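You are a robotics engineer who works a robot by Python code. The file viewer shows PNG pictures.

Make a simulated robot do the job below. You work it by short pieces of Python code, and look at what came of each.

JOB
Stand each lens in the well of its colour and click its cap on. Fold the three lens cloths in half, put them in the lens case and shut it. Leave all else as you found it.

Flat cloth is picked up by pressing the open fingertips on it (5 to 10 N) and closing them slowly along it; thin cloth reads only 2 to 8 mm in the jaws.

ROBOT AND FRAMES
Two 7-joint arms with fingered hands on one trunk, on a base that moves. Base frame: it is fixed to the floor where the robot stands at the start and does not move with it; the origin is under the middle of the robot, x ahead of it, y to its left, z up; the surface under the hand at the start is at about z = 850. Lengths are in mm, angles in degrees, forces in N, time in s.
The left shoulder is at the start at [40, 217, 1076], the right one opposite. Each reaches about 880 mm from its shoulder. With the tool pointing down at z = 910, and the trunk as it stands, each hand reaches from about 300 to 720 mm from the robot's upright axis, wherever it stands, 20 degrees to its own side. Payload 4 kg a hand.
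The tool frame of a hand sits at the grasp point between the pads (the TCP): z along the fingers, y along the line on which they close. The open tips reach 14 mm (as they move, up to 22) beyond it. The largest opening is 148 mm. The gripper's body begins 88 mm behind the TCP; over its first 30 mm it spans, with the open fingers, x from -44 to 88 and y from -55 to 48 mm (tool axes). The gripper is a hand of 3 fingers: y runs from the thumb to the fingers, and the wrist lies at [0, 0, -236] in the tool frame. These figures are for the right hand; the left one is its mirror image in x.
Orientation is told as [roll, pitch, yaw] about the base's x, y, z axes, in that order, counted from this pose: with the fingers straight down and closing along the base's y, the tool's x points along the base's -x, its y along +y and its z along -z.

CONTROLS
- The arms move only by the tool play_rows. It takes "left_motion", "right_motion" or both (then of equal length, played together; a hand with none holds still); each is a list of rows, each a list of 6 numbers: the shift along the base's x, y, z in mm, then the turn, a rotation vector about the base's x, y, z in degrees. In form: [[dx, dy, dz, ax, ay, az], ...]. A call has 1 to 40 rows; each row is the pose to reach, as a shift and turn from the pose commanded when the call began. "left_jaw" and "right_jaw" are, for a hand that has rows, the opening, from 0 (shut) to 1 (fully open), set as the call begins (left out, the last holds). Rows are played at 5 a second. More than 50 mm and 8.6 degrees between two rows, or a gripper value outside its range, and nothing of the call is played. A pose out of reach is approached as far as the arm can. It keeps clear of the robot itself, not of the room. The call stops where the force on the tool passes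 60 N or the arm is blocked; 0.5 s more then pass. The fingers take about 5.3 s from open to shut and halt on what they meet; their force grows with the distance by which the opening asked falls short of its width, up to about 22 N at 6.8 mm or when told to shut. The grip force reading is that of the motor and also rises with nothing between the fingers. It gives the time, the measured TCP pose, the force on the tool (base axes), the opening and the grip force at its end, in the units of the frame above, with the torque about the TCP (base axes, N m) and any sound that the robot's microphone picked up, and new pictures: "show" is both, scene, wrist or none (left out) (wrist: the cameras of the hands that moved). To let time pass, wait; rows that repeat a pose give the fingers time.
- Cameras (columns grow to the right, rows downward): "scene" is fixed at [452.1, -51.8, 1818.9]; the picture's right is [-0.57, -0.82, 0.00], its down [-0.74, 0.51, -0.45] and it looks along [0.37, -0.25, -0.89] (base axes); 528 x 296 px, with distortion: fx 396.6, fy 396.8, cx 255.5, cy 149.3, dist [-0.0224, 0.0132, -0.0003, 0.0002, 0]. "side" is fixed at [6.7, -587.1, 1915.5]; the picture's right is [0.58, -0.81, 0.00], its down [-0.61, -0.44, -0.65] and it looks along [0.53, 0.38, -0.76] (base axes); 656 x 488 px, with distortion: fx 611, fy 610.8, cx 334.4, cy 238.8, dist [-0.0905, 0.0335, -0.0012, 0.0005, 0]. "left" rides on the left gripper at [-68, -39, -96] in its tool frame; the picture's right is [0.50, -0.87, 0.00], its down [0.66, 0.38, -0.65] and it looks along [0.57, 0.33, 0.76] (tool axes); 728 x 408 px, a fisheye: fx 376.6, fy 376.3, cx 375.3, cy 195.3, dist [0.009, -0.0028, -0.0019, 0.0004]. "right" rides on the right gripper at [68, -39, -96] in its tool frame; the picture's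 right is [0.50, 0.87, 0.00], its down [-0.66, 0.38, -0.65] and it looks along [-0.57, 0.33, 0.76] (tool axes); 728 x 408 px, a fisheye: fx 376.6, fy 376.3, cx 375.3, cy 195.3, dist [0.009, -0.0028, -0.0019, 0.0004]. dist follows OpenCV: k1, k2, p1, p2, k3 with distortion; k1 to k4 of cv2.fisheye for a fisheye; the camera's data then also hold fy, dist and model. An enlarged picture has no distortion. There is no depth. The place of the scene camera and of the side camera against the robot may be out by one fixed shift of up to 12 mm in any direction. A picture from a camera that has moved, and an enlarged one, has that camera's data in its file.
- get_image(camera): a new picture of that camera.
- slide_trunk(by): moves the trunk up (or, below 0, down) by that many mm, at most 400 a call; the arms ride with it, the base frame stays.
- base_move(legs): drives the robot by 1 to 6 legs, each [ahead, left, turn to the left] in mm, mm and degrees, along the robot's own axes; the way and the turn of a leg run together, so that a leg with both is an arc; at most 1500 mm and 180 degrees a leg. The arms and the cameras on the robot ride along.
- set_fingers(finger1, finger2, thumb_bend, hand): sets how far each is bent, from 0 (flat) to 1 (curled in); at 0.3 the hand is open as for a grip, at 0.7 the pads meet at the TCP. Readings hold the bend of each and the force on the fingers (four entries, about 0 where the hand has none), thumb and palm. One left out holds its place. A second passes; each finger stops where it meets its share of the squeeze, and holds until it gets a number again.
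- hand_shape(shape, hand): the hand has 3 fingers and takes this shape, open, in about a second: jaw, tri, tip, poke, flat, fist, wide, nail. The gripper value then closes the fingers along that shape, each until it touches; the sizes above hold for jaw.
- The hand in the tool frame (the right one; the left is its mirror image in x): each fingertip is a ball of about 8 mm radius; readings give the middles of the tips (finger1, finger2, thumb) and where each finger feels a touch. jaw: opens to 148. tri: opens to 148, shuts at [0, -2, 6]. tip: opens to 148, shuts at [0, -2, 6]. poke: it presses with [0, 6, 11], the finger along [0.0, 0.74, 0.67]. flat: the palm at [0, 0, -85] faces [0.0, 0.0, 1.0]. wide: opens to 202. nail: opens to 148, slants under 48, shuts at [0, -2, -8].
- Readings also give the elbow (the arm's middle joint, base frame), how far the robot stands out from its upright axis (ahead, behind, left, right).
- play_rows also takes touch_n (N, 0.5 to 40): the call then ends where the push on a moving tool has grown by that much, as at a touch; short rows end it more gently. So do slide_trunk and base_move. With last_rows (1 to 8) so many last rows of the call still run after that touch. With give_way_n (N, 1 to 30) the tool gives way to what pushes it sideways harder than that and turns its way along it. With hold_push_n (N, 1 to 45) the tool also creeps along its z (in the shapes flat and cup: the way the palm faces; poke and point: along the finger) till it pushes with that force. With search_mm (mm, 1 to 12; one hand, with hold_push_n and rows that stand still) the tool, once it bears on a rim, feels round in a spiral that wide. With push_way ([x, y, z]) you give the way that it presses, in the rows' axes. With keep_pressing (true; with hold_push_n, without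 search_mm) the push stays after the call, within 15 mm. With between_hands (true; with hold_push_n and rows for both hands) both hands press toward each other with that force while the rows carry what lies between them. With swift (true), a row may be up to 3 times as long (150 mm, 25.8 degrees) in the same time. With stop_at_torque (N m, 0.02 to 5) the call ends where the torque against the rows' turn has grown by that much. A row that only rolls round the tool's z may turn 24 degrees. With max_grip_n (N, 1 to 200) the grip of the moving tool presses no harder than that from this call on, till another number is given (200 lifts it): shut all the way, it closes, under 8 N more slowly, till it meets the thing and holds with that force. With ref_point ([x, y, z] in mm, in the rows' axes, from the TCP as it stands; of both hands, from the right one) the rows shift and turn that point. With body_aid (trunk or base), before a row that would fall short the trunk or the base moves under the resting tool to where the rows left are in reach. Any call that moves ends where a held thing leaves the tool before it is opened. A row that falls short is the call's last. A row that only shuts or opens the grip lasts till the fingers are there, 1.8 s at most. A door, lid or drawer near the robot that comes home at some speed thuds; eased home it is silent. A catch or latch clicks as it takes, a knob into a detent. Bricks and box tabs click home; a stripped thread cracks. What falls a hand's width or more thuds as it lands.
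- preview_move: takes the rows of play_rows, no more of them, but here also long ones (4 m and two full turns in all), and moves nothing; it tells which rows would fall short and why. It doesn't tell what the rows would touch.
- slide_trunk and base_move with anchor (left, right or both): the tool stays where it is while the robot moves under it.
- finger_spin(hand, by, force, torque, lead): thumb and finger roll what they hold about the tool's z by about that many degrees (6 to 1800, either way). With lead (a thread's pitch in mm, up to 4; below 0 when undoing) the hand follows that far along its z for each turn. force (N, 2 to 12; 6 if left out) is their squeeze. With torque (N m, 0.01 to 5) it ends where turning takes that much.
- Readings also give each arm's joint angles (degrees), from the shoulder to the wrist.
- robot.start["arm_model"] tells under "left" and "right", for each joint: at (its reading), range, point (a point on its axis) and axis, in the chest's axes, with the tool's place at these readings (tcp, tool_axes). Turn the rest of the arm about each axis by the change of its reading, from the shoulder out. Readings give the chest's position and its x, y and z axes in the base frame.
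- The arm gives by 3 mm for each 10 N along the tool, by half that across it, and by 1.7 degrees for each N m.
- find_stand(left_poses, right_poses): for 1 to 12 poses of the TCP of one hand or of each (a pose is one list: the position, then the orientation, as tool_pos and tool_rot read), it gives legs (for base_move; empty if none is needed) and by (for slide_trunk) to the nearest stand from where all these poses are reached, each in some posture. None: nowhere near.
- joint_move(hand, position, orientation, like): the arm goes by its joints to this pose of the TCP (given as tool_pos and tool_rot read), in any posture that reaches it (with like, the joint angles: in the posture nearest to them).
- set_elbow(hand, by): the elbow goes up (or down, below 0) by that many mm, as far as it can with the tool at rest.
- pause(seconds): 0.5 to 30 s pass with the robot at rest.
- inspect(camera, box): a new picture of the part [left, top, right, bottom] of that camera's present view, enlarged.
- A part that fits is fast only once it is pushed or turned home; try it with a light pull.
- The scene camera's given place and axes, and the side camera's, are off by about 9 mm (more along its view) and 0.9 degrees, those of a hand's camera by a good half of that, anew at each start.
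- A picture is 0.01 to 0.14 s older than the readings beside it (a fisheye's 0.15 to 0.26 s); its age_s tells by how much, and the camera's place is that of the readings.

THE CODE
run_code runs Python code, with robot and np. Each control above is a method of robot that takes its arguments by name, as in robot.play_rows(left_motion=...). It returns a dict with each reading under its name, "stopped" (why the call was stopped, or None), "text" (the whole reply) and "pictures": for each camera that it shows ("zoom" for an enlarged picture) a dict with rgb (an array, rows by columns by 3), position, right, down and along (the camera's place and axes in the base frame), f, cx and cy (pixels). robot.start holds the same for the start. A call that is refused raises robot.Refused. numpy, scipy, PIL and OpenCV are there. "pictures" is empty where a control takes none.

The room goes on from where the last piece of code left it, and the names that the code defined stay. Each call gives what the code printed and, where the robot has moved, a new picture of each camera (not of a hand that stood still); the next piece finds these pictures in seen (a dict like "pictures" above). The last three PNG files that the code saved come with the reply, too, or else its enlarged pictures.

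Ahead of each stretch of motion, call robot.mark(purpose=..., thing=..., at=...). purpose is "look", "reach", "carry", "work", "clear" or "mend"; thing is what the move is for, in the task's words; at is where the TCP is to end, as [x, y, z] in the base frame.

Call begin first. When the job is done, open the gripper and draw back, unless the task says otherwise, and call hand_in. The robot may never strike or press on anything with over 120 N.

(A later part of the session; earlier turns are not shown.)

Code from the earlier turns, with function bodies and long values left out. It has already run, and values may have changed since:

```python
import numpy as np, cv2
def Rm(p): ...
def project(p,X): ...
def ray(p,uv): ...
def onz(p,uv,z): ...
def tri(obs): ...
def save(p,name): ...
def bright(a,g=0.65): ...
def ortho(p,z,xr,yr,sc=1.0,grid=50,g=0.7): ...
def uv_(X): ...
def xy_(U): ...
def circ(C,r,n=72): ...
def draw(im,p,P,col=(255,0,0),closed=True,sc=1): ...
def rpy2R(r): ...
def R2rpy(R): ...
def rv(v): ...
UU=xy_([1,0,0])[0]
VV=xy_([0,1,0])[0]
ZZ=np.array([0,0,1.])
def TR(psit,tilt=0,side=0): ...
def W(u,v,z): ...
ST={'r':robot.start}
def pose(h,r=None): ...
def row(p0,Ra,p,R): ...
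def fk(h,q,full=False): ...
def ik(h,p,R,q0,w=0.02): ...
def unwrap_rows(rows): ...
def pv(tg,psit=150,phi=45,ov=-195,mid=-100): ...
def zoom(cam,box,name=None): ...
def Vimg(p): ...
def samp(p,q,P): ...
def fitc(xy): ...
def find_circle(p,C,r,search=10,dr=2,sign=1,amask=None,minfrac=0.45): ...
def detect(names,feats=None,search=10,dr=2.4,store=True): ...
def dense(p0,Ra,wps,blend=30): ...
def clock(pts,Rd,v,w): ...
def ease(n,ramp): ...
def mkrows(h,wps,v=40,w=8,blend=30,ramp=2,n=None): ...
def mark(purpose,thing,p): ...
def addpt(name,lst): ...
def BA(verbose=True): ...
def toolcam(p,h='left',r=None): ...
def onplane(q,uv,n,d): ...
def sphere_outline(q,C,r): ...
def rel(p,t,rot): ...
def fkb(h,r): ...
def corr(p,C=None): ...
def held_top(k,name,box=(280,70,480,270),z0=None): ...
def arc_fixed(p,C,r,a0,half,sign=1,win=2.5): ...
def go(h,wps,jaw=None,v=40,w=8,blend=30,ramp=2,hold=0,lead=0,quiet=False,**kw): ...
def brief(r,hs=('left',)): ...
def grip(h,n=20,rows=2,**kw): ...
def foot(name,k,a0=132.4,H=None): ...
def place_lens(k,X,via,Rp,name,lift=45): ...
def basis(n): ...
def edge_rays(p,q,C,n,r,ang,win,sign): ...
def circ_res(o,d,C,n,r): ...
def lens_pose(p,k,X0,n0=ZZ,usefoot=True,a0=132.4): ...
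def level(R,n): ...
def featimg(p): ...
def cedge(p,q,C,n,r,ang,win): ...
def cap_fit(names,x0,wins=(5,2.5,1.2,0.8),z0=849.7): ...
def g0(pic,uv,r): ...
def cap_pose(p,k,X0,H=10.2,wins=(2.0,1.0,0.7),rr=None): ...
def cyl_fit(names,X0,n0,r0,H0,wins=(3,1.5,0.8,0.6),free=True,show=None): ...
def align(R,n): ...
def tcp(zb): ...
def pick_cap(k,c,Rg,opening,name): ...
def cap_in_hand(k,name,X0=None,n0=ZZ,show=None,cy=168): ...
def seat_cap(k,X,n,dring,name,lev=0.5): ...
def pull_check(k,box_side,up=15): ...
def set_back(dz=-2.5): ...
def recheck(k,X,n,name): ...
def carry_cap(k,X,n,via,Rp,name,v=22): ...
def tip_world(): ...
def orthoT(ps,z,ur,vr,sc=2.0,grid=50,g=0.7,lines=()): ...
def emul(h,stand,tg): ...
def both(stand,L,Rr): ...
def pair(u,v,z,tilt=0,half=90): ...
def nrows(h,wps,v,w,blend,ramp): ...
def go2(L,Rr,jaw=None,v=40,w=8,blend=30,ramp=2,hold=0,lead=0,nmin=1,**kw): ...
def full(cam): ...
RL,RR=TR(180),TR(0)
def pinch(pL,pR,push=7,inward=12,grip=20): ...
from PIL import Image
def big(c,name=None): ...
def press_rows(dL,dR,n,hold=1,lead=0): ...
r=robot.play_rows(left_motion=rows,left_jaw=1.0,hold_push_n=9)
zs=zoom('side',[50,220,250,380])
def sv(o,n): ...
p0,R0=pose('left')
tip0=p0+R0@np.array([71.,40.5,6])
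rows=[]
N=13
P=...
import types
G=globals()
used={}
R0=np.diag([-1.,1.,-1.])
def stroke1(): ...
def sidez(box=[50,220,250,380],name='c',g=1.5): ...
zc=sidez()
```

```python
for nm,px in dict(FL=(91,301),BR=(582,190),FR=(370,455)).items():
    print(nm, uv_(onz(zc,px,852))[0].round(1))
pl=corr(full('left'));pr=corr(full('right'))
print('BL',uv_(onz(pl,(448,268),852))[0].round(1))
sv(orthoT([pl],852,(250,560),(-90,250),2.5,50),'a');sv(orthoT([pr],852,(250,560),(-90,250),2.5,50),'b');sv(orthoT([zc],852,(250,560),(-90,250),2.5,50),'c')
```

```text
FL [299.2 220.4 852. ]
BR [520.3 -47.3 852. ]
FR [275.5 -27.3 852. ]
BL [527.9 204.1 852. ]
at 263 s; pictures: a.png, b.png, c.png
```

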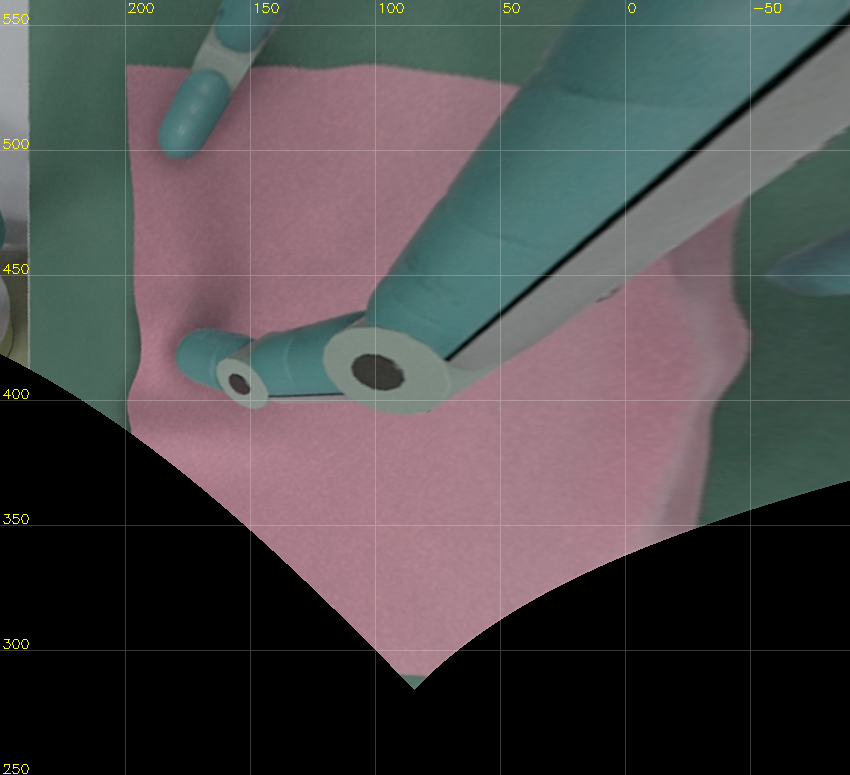

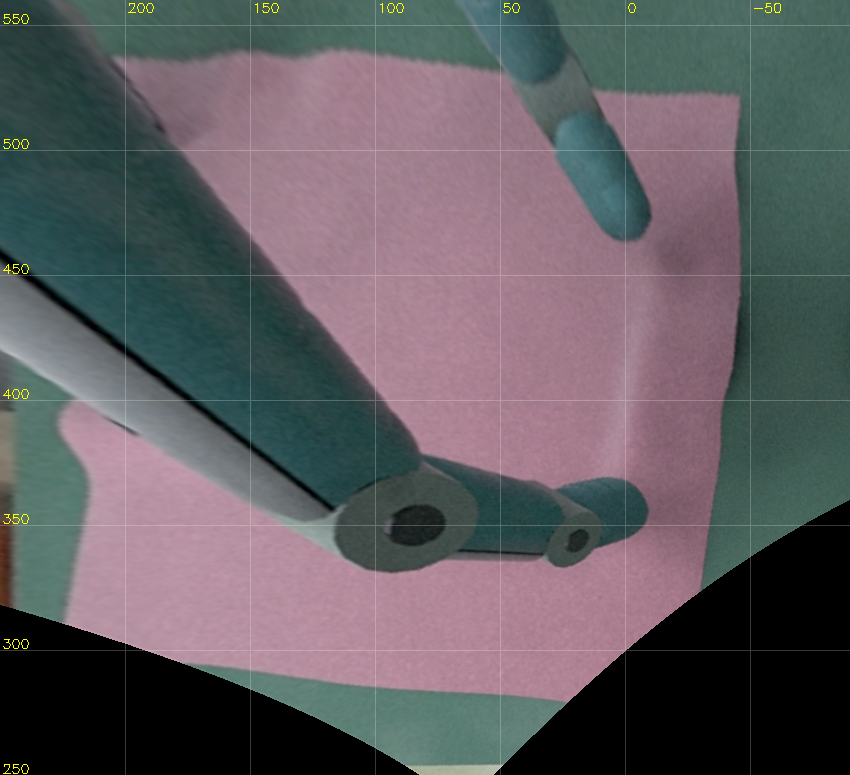

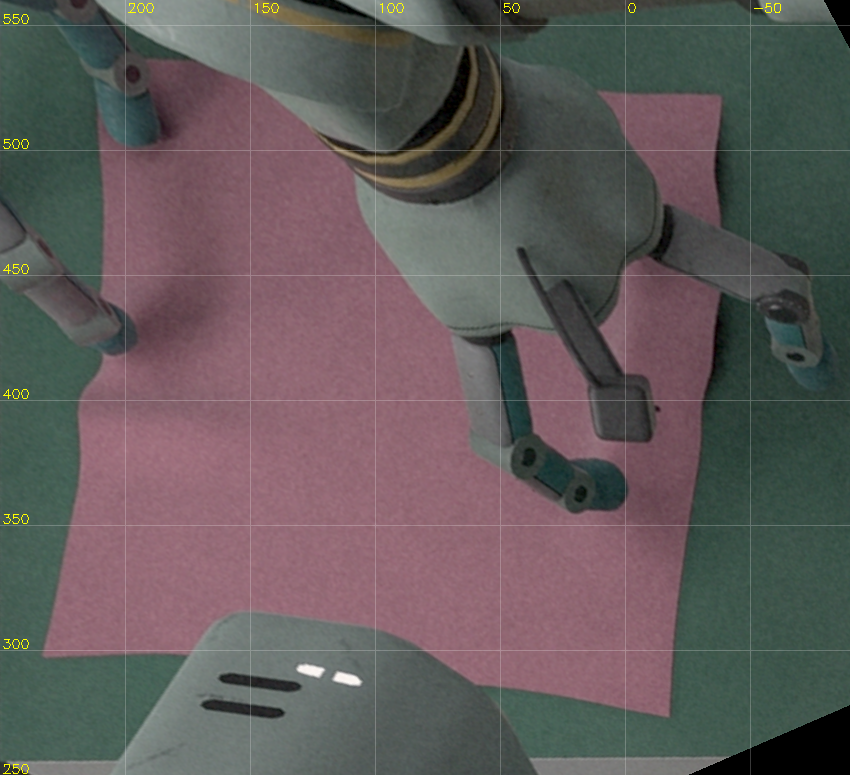

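```python
SL=TR(175.5,0,4);SR=TR(-4.5,0,-4)
def setdown():
    tl=W(415.8,205,869.5);tr=W(398.3,-43.5,868)
    mark('reach','pink lens cloth',tl)
    go2([(W(455,203,889),TR(179,-6,1),10),(W(416,205,885),SL,10),(tl+ZZ*1.0,SL)],[(tr+ZZ*10,SR,5),(tr,SR)],jaw=64,v=14,ramp=2)
    r=robot.play_rows(left_motion=[[0]*6]*4,right_motion=[[0]*6]*4,hold_push_n=8);ST['r']=r;brief(r,('left','right'))
setdown()
big('left');big('right');zc=sidez()
```

```text
left t 265.1 uvz [415.2 206.6 868.2] rot [-4.4, -0.9, -171.4] F [0.3, -0.4, 2.9] T [-0.02, -0.1, 0.03] w 63.8 grip 0.1
  tips [[-33.7, 19.6, 6.3], [35.6, 20.1, 5.3], [-0.4, -39.9, 5.9]] ff [0.0, 0.0, 0.0, 0.0, 0.0, 0.0] q [96.2, 66.2, -92.5, 109.9, -129.2, 117.5, 88.8] 
right t 265.1 uvz [398.9 -43.3 868. ] rot [-3.7, -0.2, 8.4] F [0.5, 0.5, 0.8] T [-0.08, 0.09, 0.02] w 63.1 grip 0.1
  tips [[35.0, 19.4, 5.7], [-33.8, 19.8, 6.3], [-0.8, -39.7, 6.5]] ff [0.0, 0.1, 0.0, 0.1, 0.1, 0.0] q [97.6, -9.7, -93.8, 82.9, -116.9, 108.8, 152.5] 
left t 266.2 uvz [415.7 206.8 867.4] rot [-4.2, -0.6, -171.5] F [0.4, -0.6, 6.6] T [-0.13, -0.24, 0.01] w 64.3 grip 0.0
  tips [[-33.7, 19.6, 6.3], [33.2, 19.8, 5.2], [-0.4, -39.9, 5.9]] ff [0.1, 0.0, 0.1, 0.1, 0.0, 0.1] q [95.8, 66.4, -92.2, 109.7, -129.0, 116.8, 88.8] 
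right t 266.2 uvz [398.2 -43.  867. ] rot [-3.4, -0.2, 8.4] F [0.3, 1.3, 8.6] T [0.02, 0.16, 0.02] w 63.8 grip 0.1
  tips [[34.4, 20.2, 7.1], [-34.9, 20.7, 5.1], [-0.8, -39.7, 6.5]] ff [0.0, 0.2, 0.0, 0.0, 0.0, 0.0] q [97.3, -9.6, -93.7, 83.1, -117.0, 108.5, 152.8] 
   left_mean force : [0.25, -0.55, 5.7]
   right_mean force : [0.27, 1.16, 6.01]
at 266 s; pictures: scene, right, left, side, v_left.png, v_right.png, c.png
```

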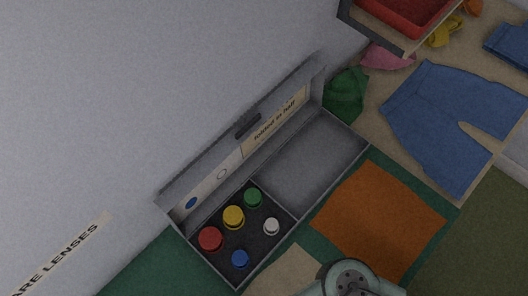

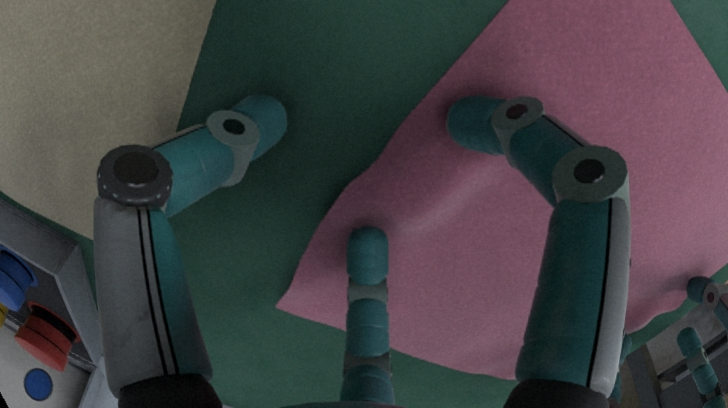

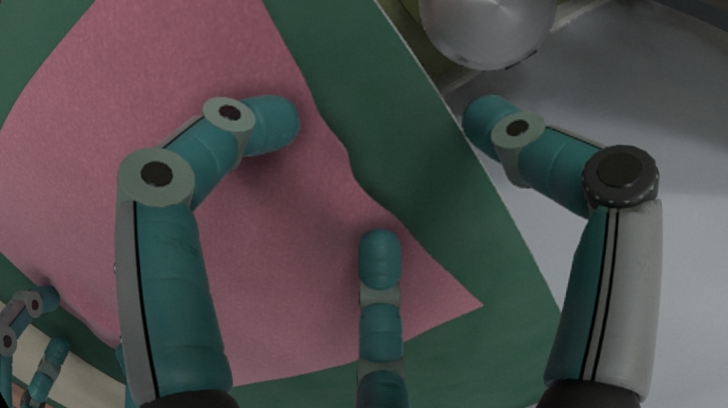

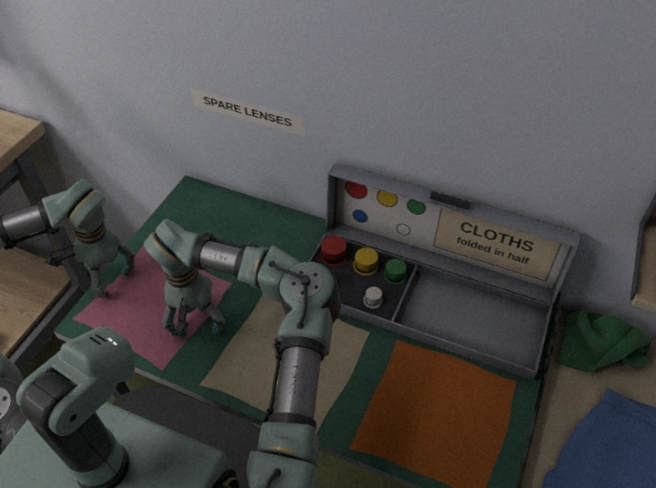

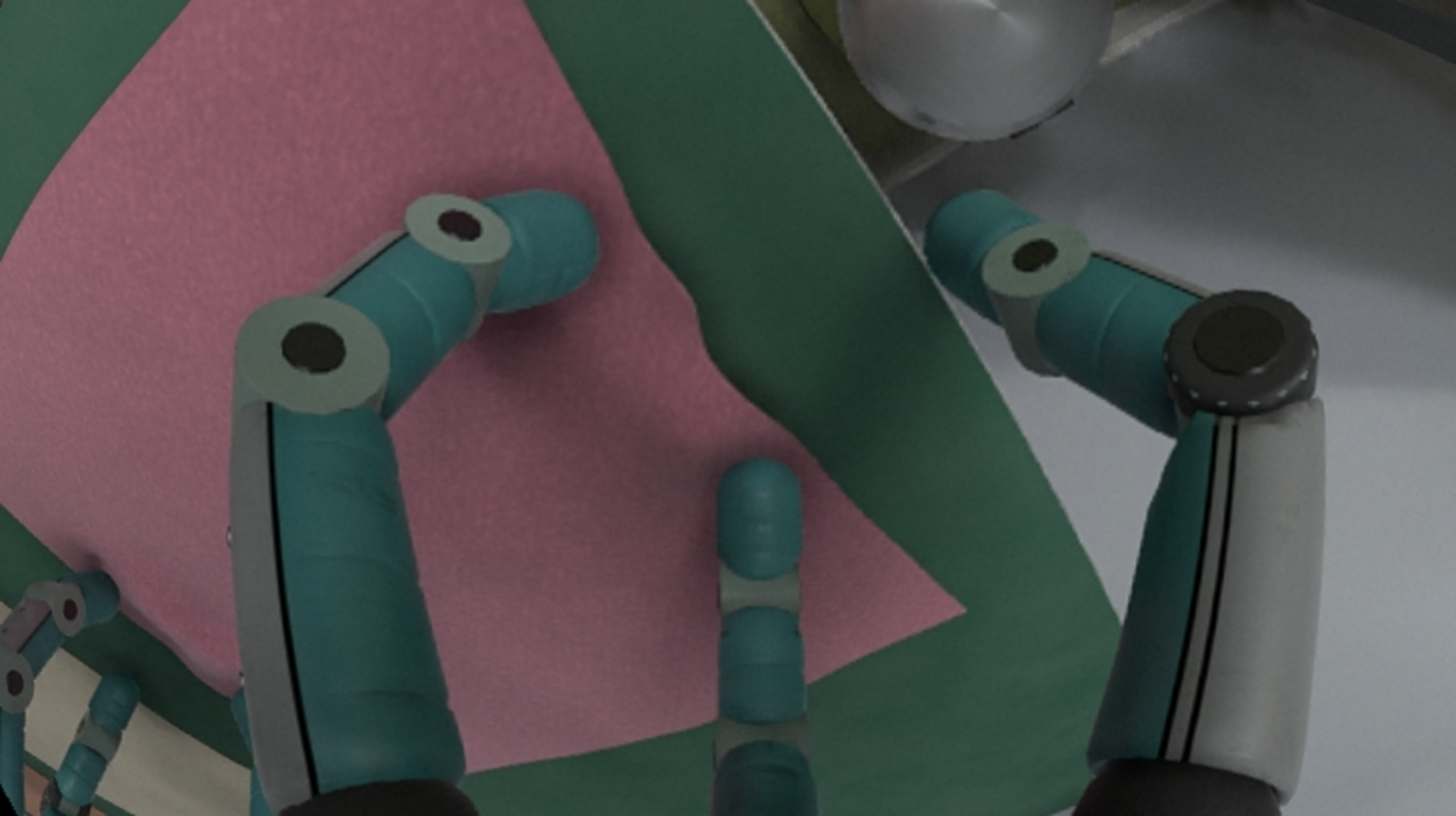

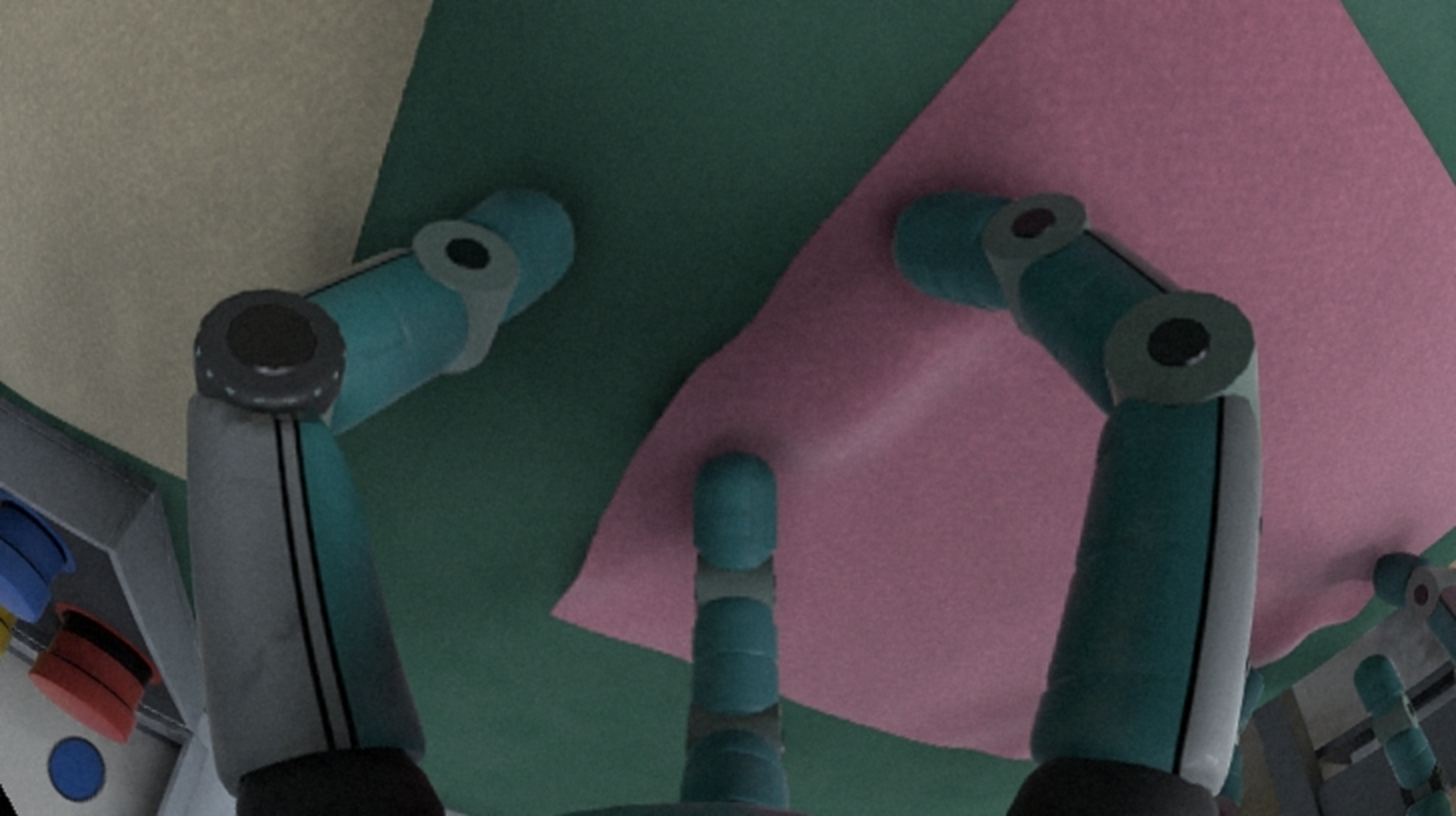

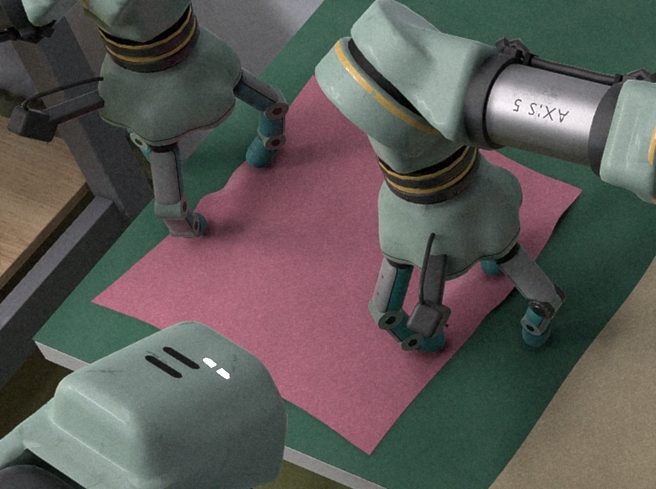

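```python
def gather(dl,dr,w=22,n=8,F=8):
    yl=pose('left')[1][:,1].copy();yl[2]=0;yl/=np.linalg.norm(yl)
    yr=pose('right')[1][:,1].copy();yr[2]=0;yr/=np.linalg.norm(yr)
    a=press_rows(yl*dl,yr*dr,n,hold=1)
    r=robot.play_rows(**a,left_jaw=w/148,right_jaw=w/148,hold_push_n=F);ST['r']=r;brief(r,('left','right'))
mark('work','pink lens cloth',pose('left')[0]-VV*13.5)
gather(13.5,10.5)
big('left');big('right');zc=sidez()
```

```text
left t 268.6 uvz [414.1 193.4 864.6] rot [-4.4, -0.9, -171.4] F [-1.3, 1.0, 5.6] T [-0.06, -0.16, -0.02] w 21.8 grip 0.0
  tips [[-14.1, 8.0, 3.9], [12.1, 6.9, 4.9], [-0.5, -18.0, 6.2]] ff [0.0, 0.0, 0.1, 0.1, 0.1, 0.0] q [95.1, 65.0, -91.9, 111.1, -129.3, 117.2, 91.4] 
right t 268.6 uvz [398.6 -33.1 862.9] rot [-3.8, -0.3, 8.0] F [0.5, -0.2, 7.1] T [-0.04, 0.03, 0.0] w 17.2 grip 1.7
  tips [[13.7, 5.7, 2.8], [-6.6, 4.7, 3.1], [-0.1, -11.2, 3.9]] ff [0.1, 0.0, 0.0, 0.0, 1.8, 0.0] q [97.0, -11.6, -94.3, 80.4, -117.0, 108.6, 152.3] [None, None, [1.4, -11.9, 12.8]]
at 269 s; pictures: scene, right, left, side, v_left.png, v_right.png, c.png
```

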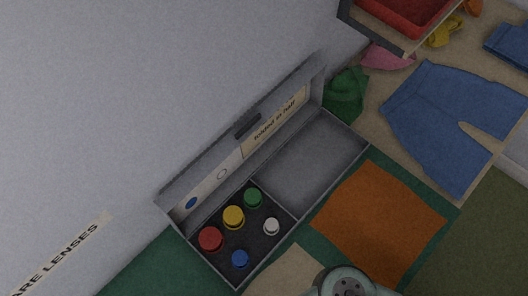

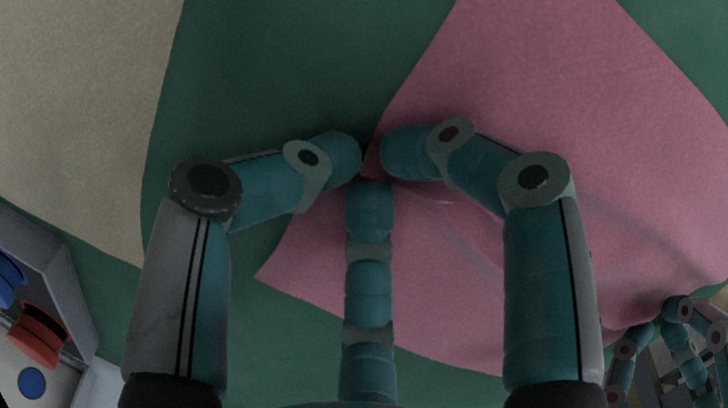

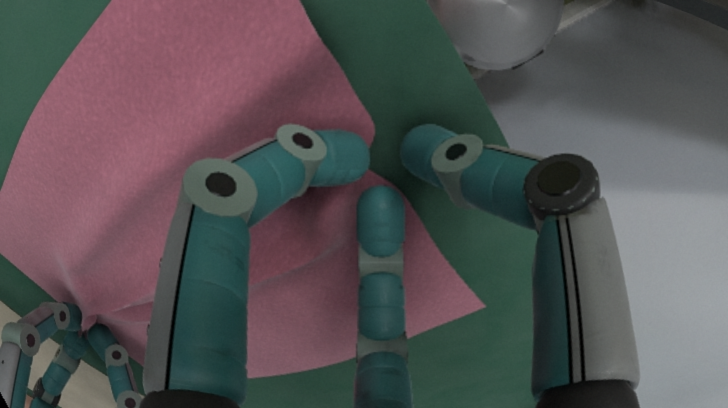

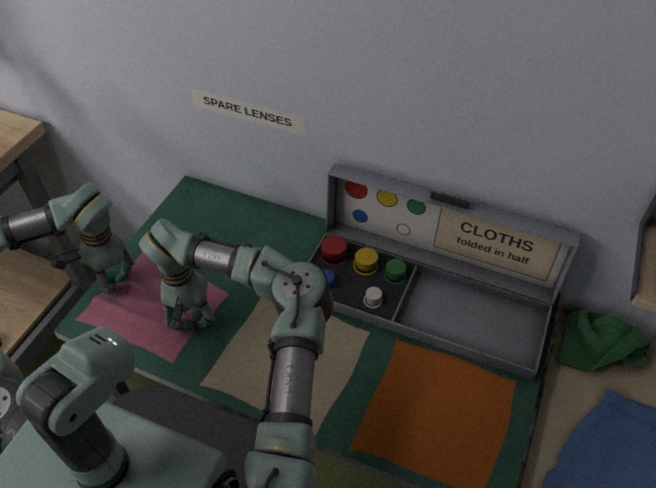

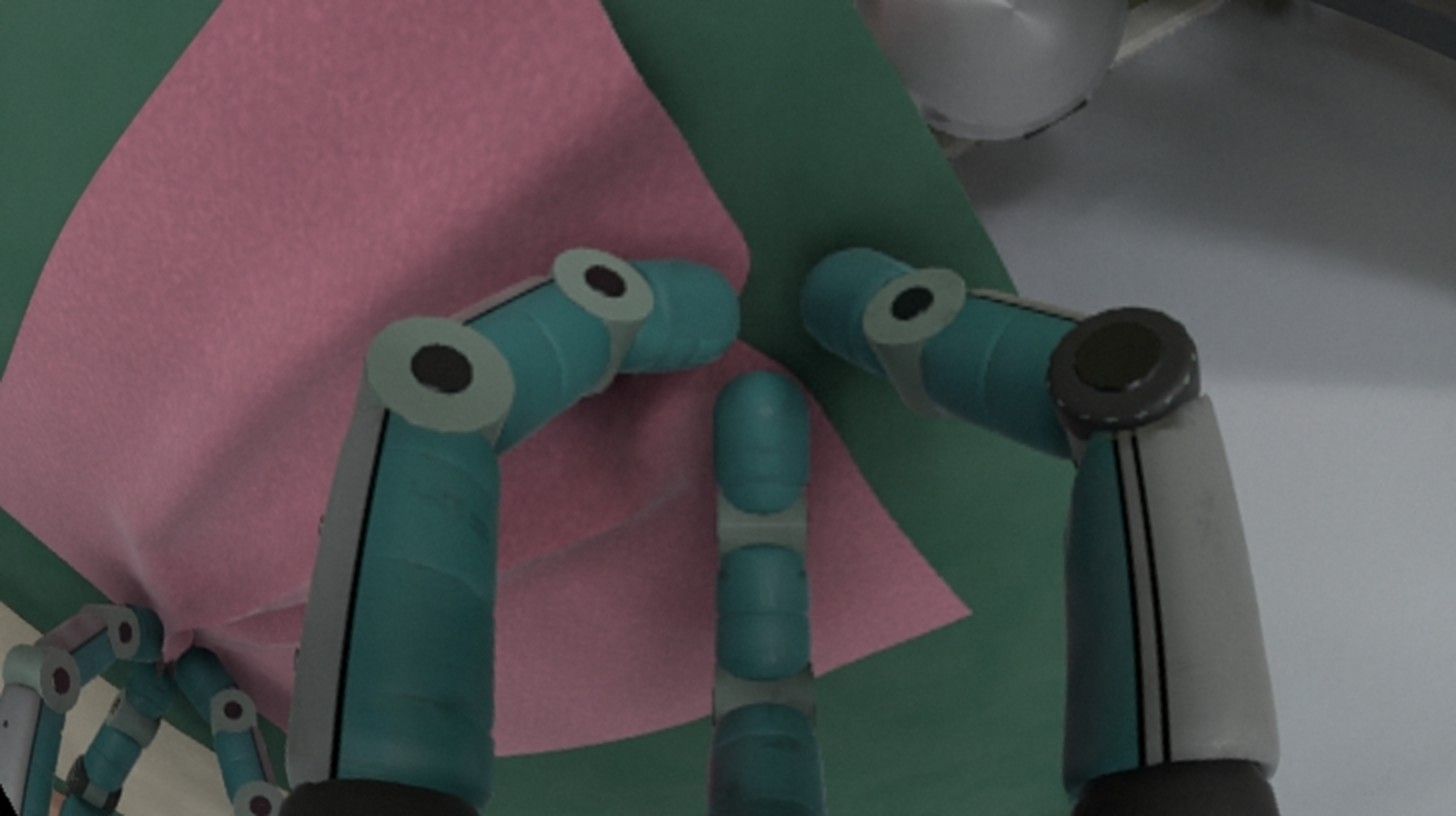

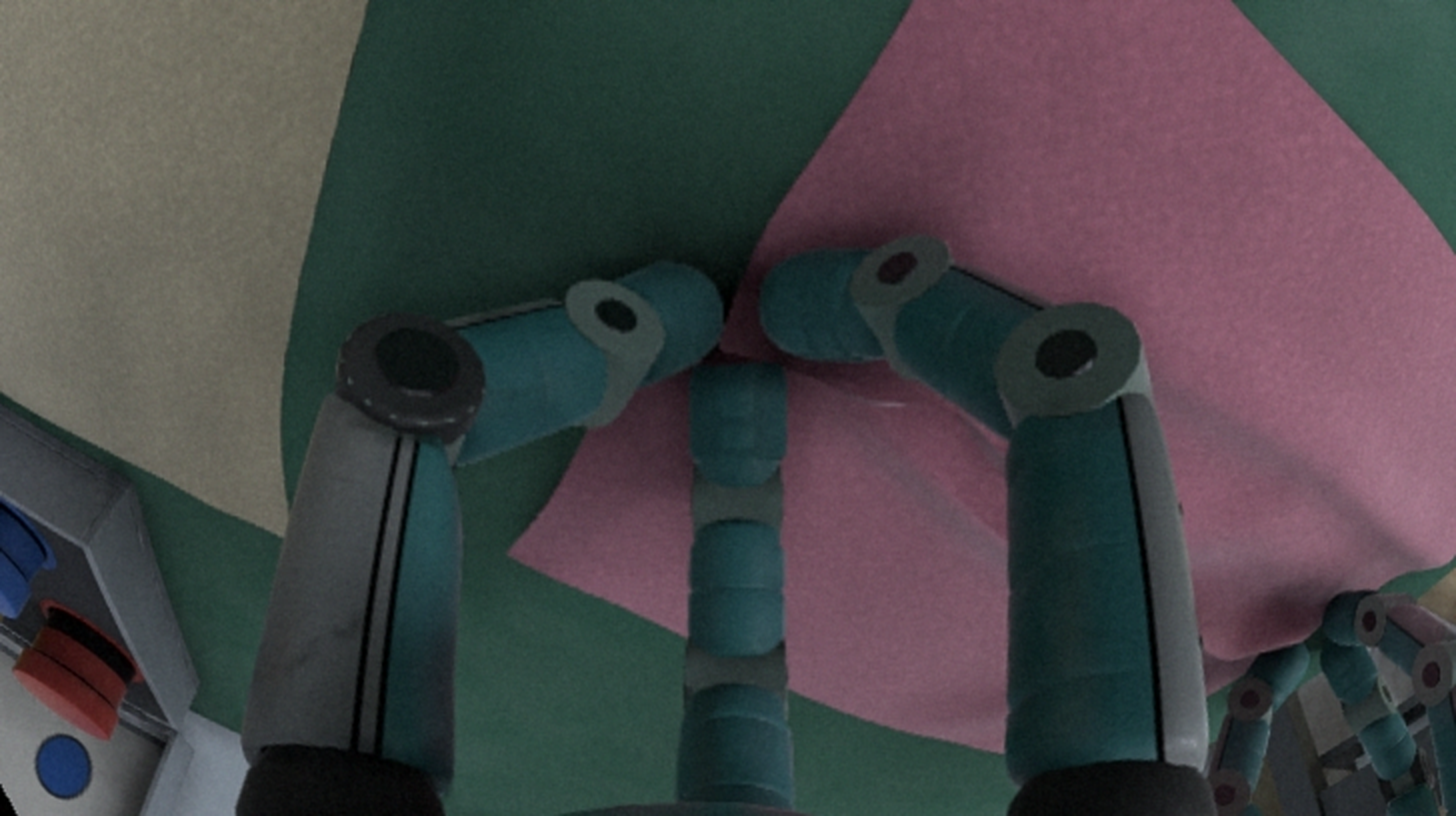

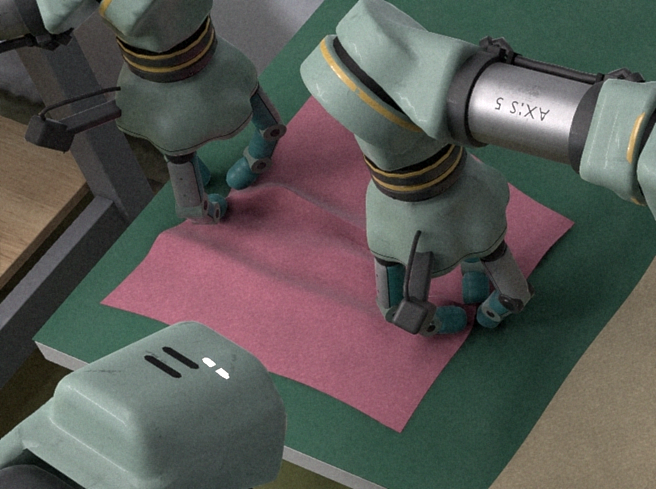

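```python
def zz(cam,box,name,g=1.6):
    z=zoom(cam,box);Image.fromarray(np.clip(z['rgb']*g,0,255).astype(np.uint8)).save(f'/tmp/{name}.png');return z
zz('left',[250,80,480,300],'a');zz('right',[280,90,490,290],'b');zz('left',[20,250,170,400],'c')
```

```text
at 269 s; pictures: a.png, b.png, c.png
```

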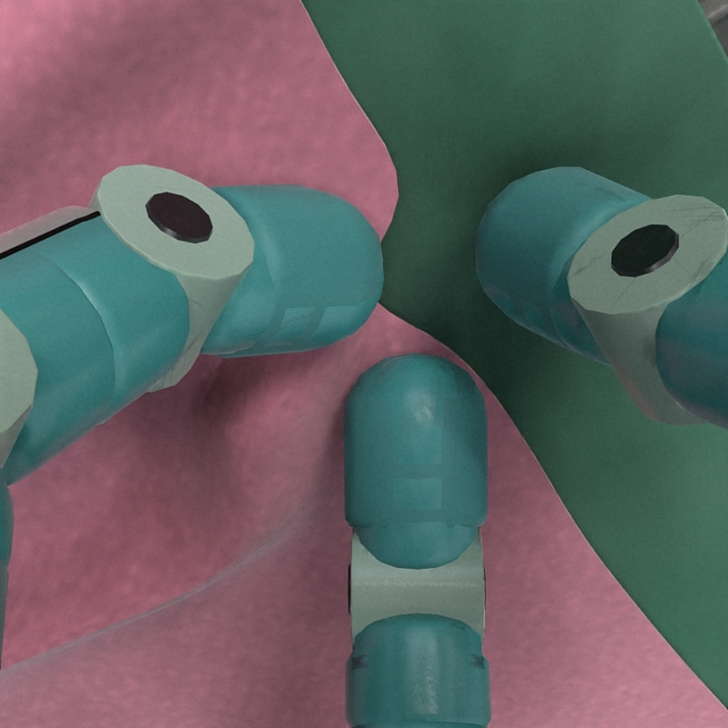

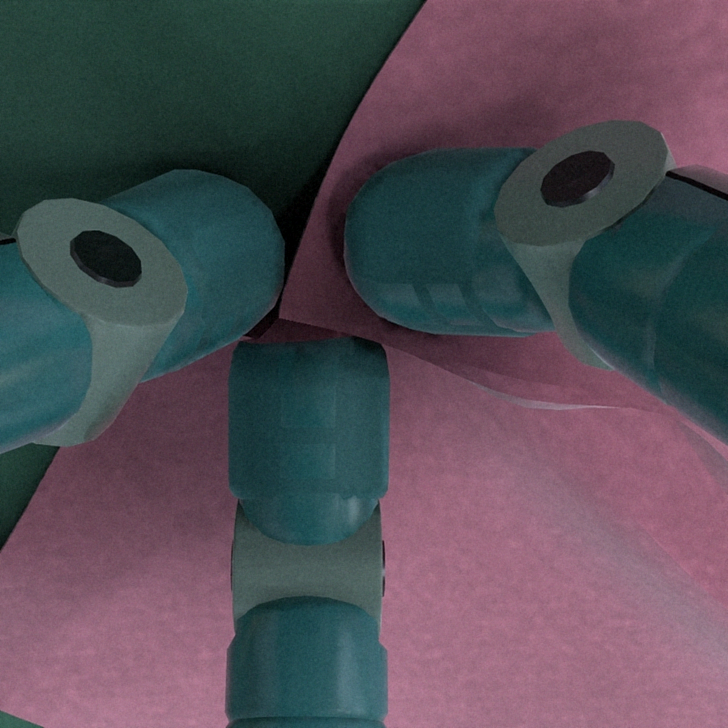

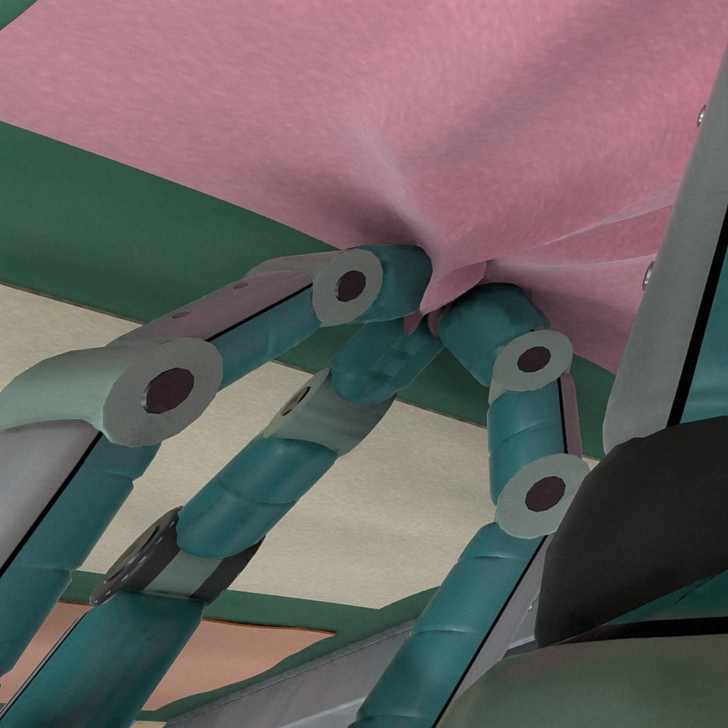

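```python
print(ST['r']['right_bend'],ST['r']['left_bend'])
mark('work','pink lens cloth',pose('right')[0])
r=robot.set_fingers(finger1=0.72,finger2=0.72,hand='right');ST['r']=r;brief(r,('right',));print(r['right_bend'])
zz('right',[280,90,490,290],'b');zz('left',[20,250,170,400],'c')
```

```text
[0.67, 0.71, 0.67] [0.66, 0.67, 0.64]
right t 270.1 uvz [395.9 -31.2 865.4] rot [-3.5, 0.0, 8.2] F [-4.1, 2.6, 12.4] T [0.0, 0.3, 0.01] w 5.5 grip 0.0
  tips [[9.9, 4.1, 5.2], [-8.6, 2.7, 5.1], [0.0, -13.9, 5.7]] ff [0.0, 0.1, 0.0, 0.0, 0.0, 0.0] q [97.1, -11.6, -93.9, 80.2, -116.7, 108.5, 152.1] 
   right_mean force : [-2.3, 1.59, 10.68]
[0.69, 0.7, 0.67]
at 270 s; pictures: scene, right, side, b.png, c.png
```

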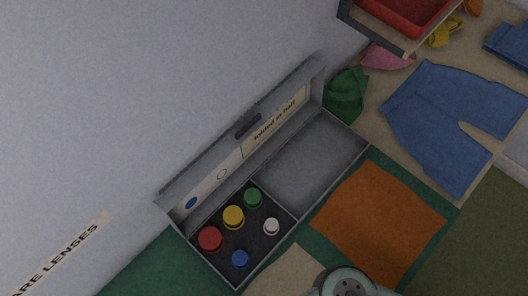

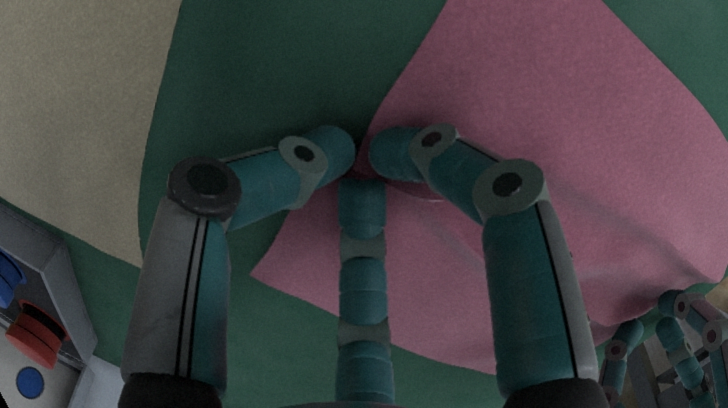

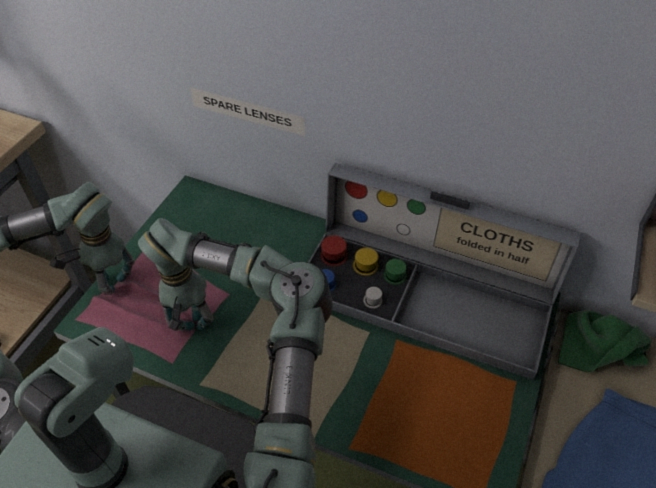

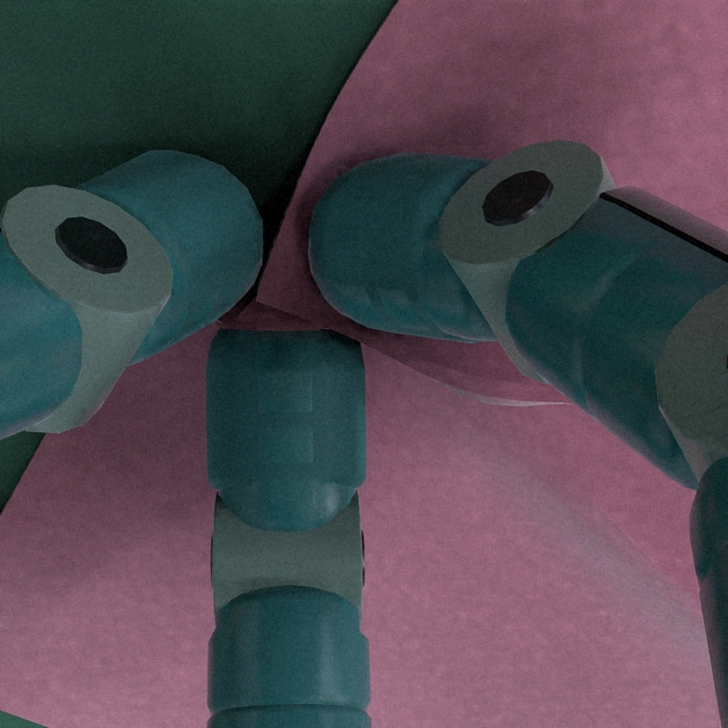

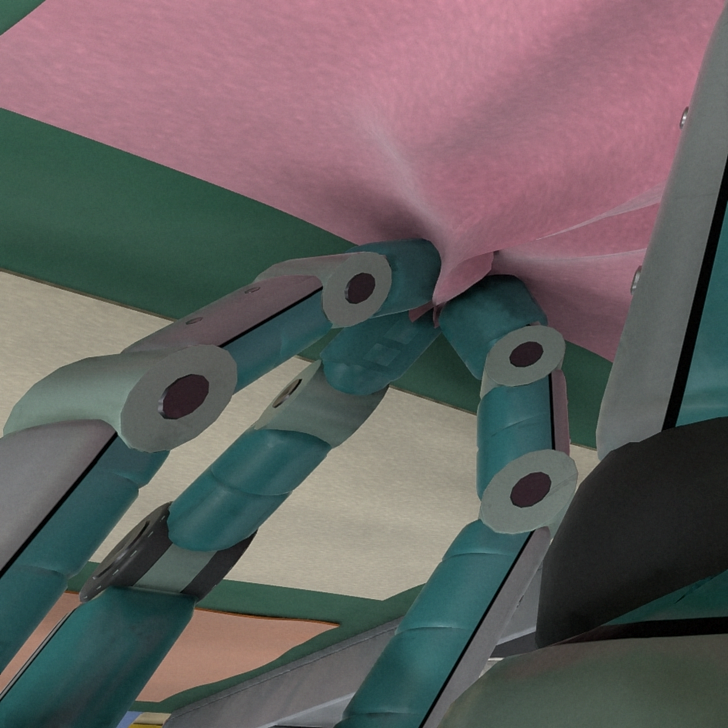

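```python
def two(L,Rr,ljaw=None,rjaw=None,v=40,w=8,blend=30,ramp=2,hold=0,lead=0,nmin=1,**kw):
    n=max(nrows('left',L,v,w,blend,ramp),nrows('right',Rr,v,w,blend,ramp),nmin);a={}
    for h,wp,j in (('left',L,ljaw),('right',Rr,rjaw)):
        rows=mkrows(h,wp,v,w,blend,ramp,n=n);a[h+'_motion']=[[0.]*6]*lead+rows+[rows[-1]]*hold
        if j is not None: a[h+'_jaw']=float(np.clip(j/148.,0,1))
    r=robot.play_rows(**a,**kw);ST['r']=r;brief(r,('left','right'));return r
mark('carry','pink lens cloth',W(399,-30,925))
two([(W(414,194,885),SL,8),(W(415,200,897),SL)],[(W(399,-30,929),SR)],ljaw=80,v=10,hold=3)
big('left');big('right');zc=sidez()
```

```text
left t 273.6 uvz [415.1 199.8 892.8] rot [-4.3, -0.4, -171.9] F [0.0, -0.2, -0.7] T [0.04, -0.01, -0.01] w 80.5 grip 0.0
  tips [[-42.2, 24.3, 6.0], [42.8, 23.6, 5.9], [0.2, -47.2, 6.9]] ff [0.0, 0.0, 0.1, 0.0, 0.0, 0.0] q [99.3, 65.6, -91.8, 110.4, -129.0, 121.0, 87.5] 
right t 273.6 uvz [402.6 -32.4 923.1] rot [-4.5, -0.6, 8.1] F [0.3, 0.4, -0.5] T [-0.06, 0.04, 0.01] w 4.6 grip 0.0
  tips [[9.5, 4.0, 6.6], [-8.6, 2.7, 5.1], [0.0, -13.9, 5.7]] ff [0.0, 0.0, 0.0, 0.0, 0.1, 0.0] q [104.2, -12.1, -92.0, 77.5, -113.1, 113.3, 147.5] 
   left_mean force : [-0.01, -0.36, -0.63]
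   right_mean force : [0.34, 0.22, -0.84]
at 274 s; pictures: scene, right, left, side, v_left.png, v_right.png, c.png
```

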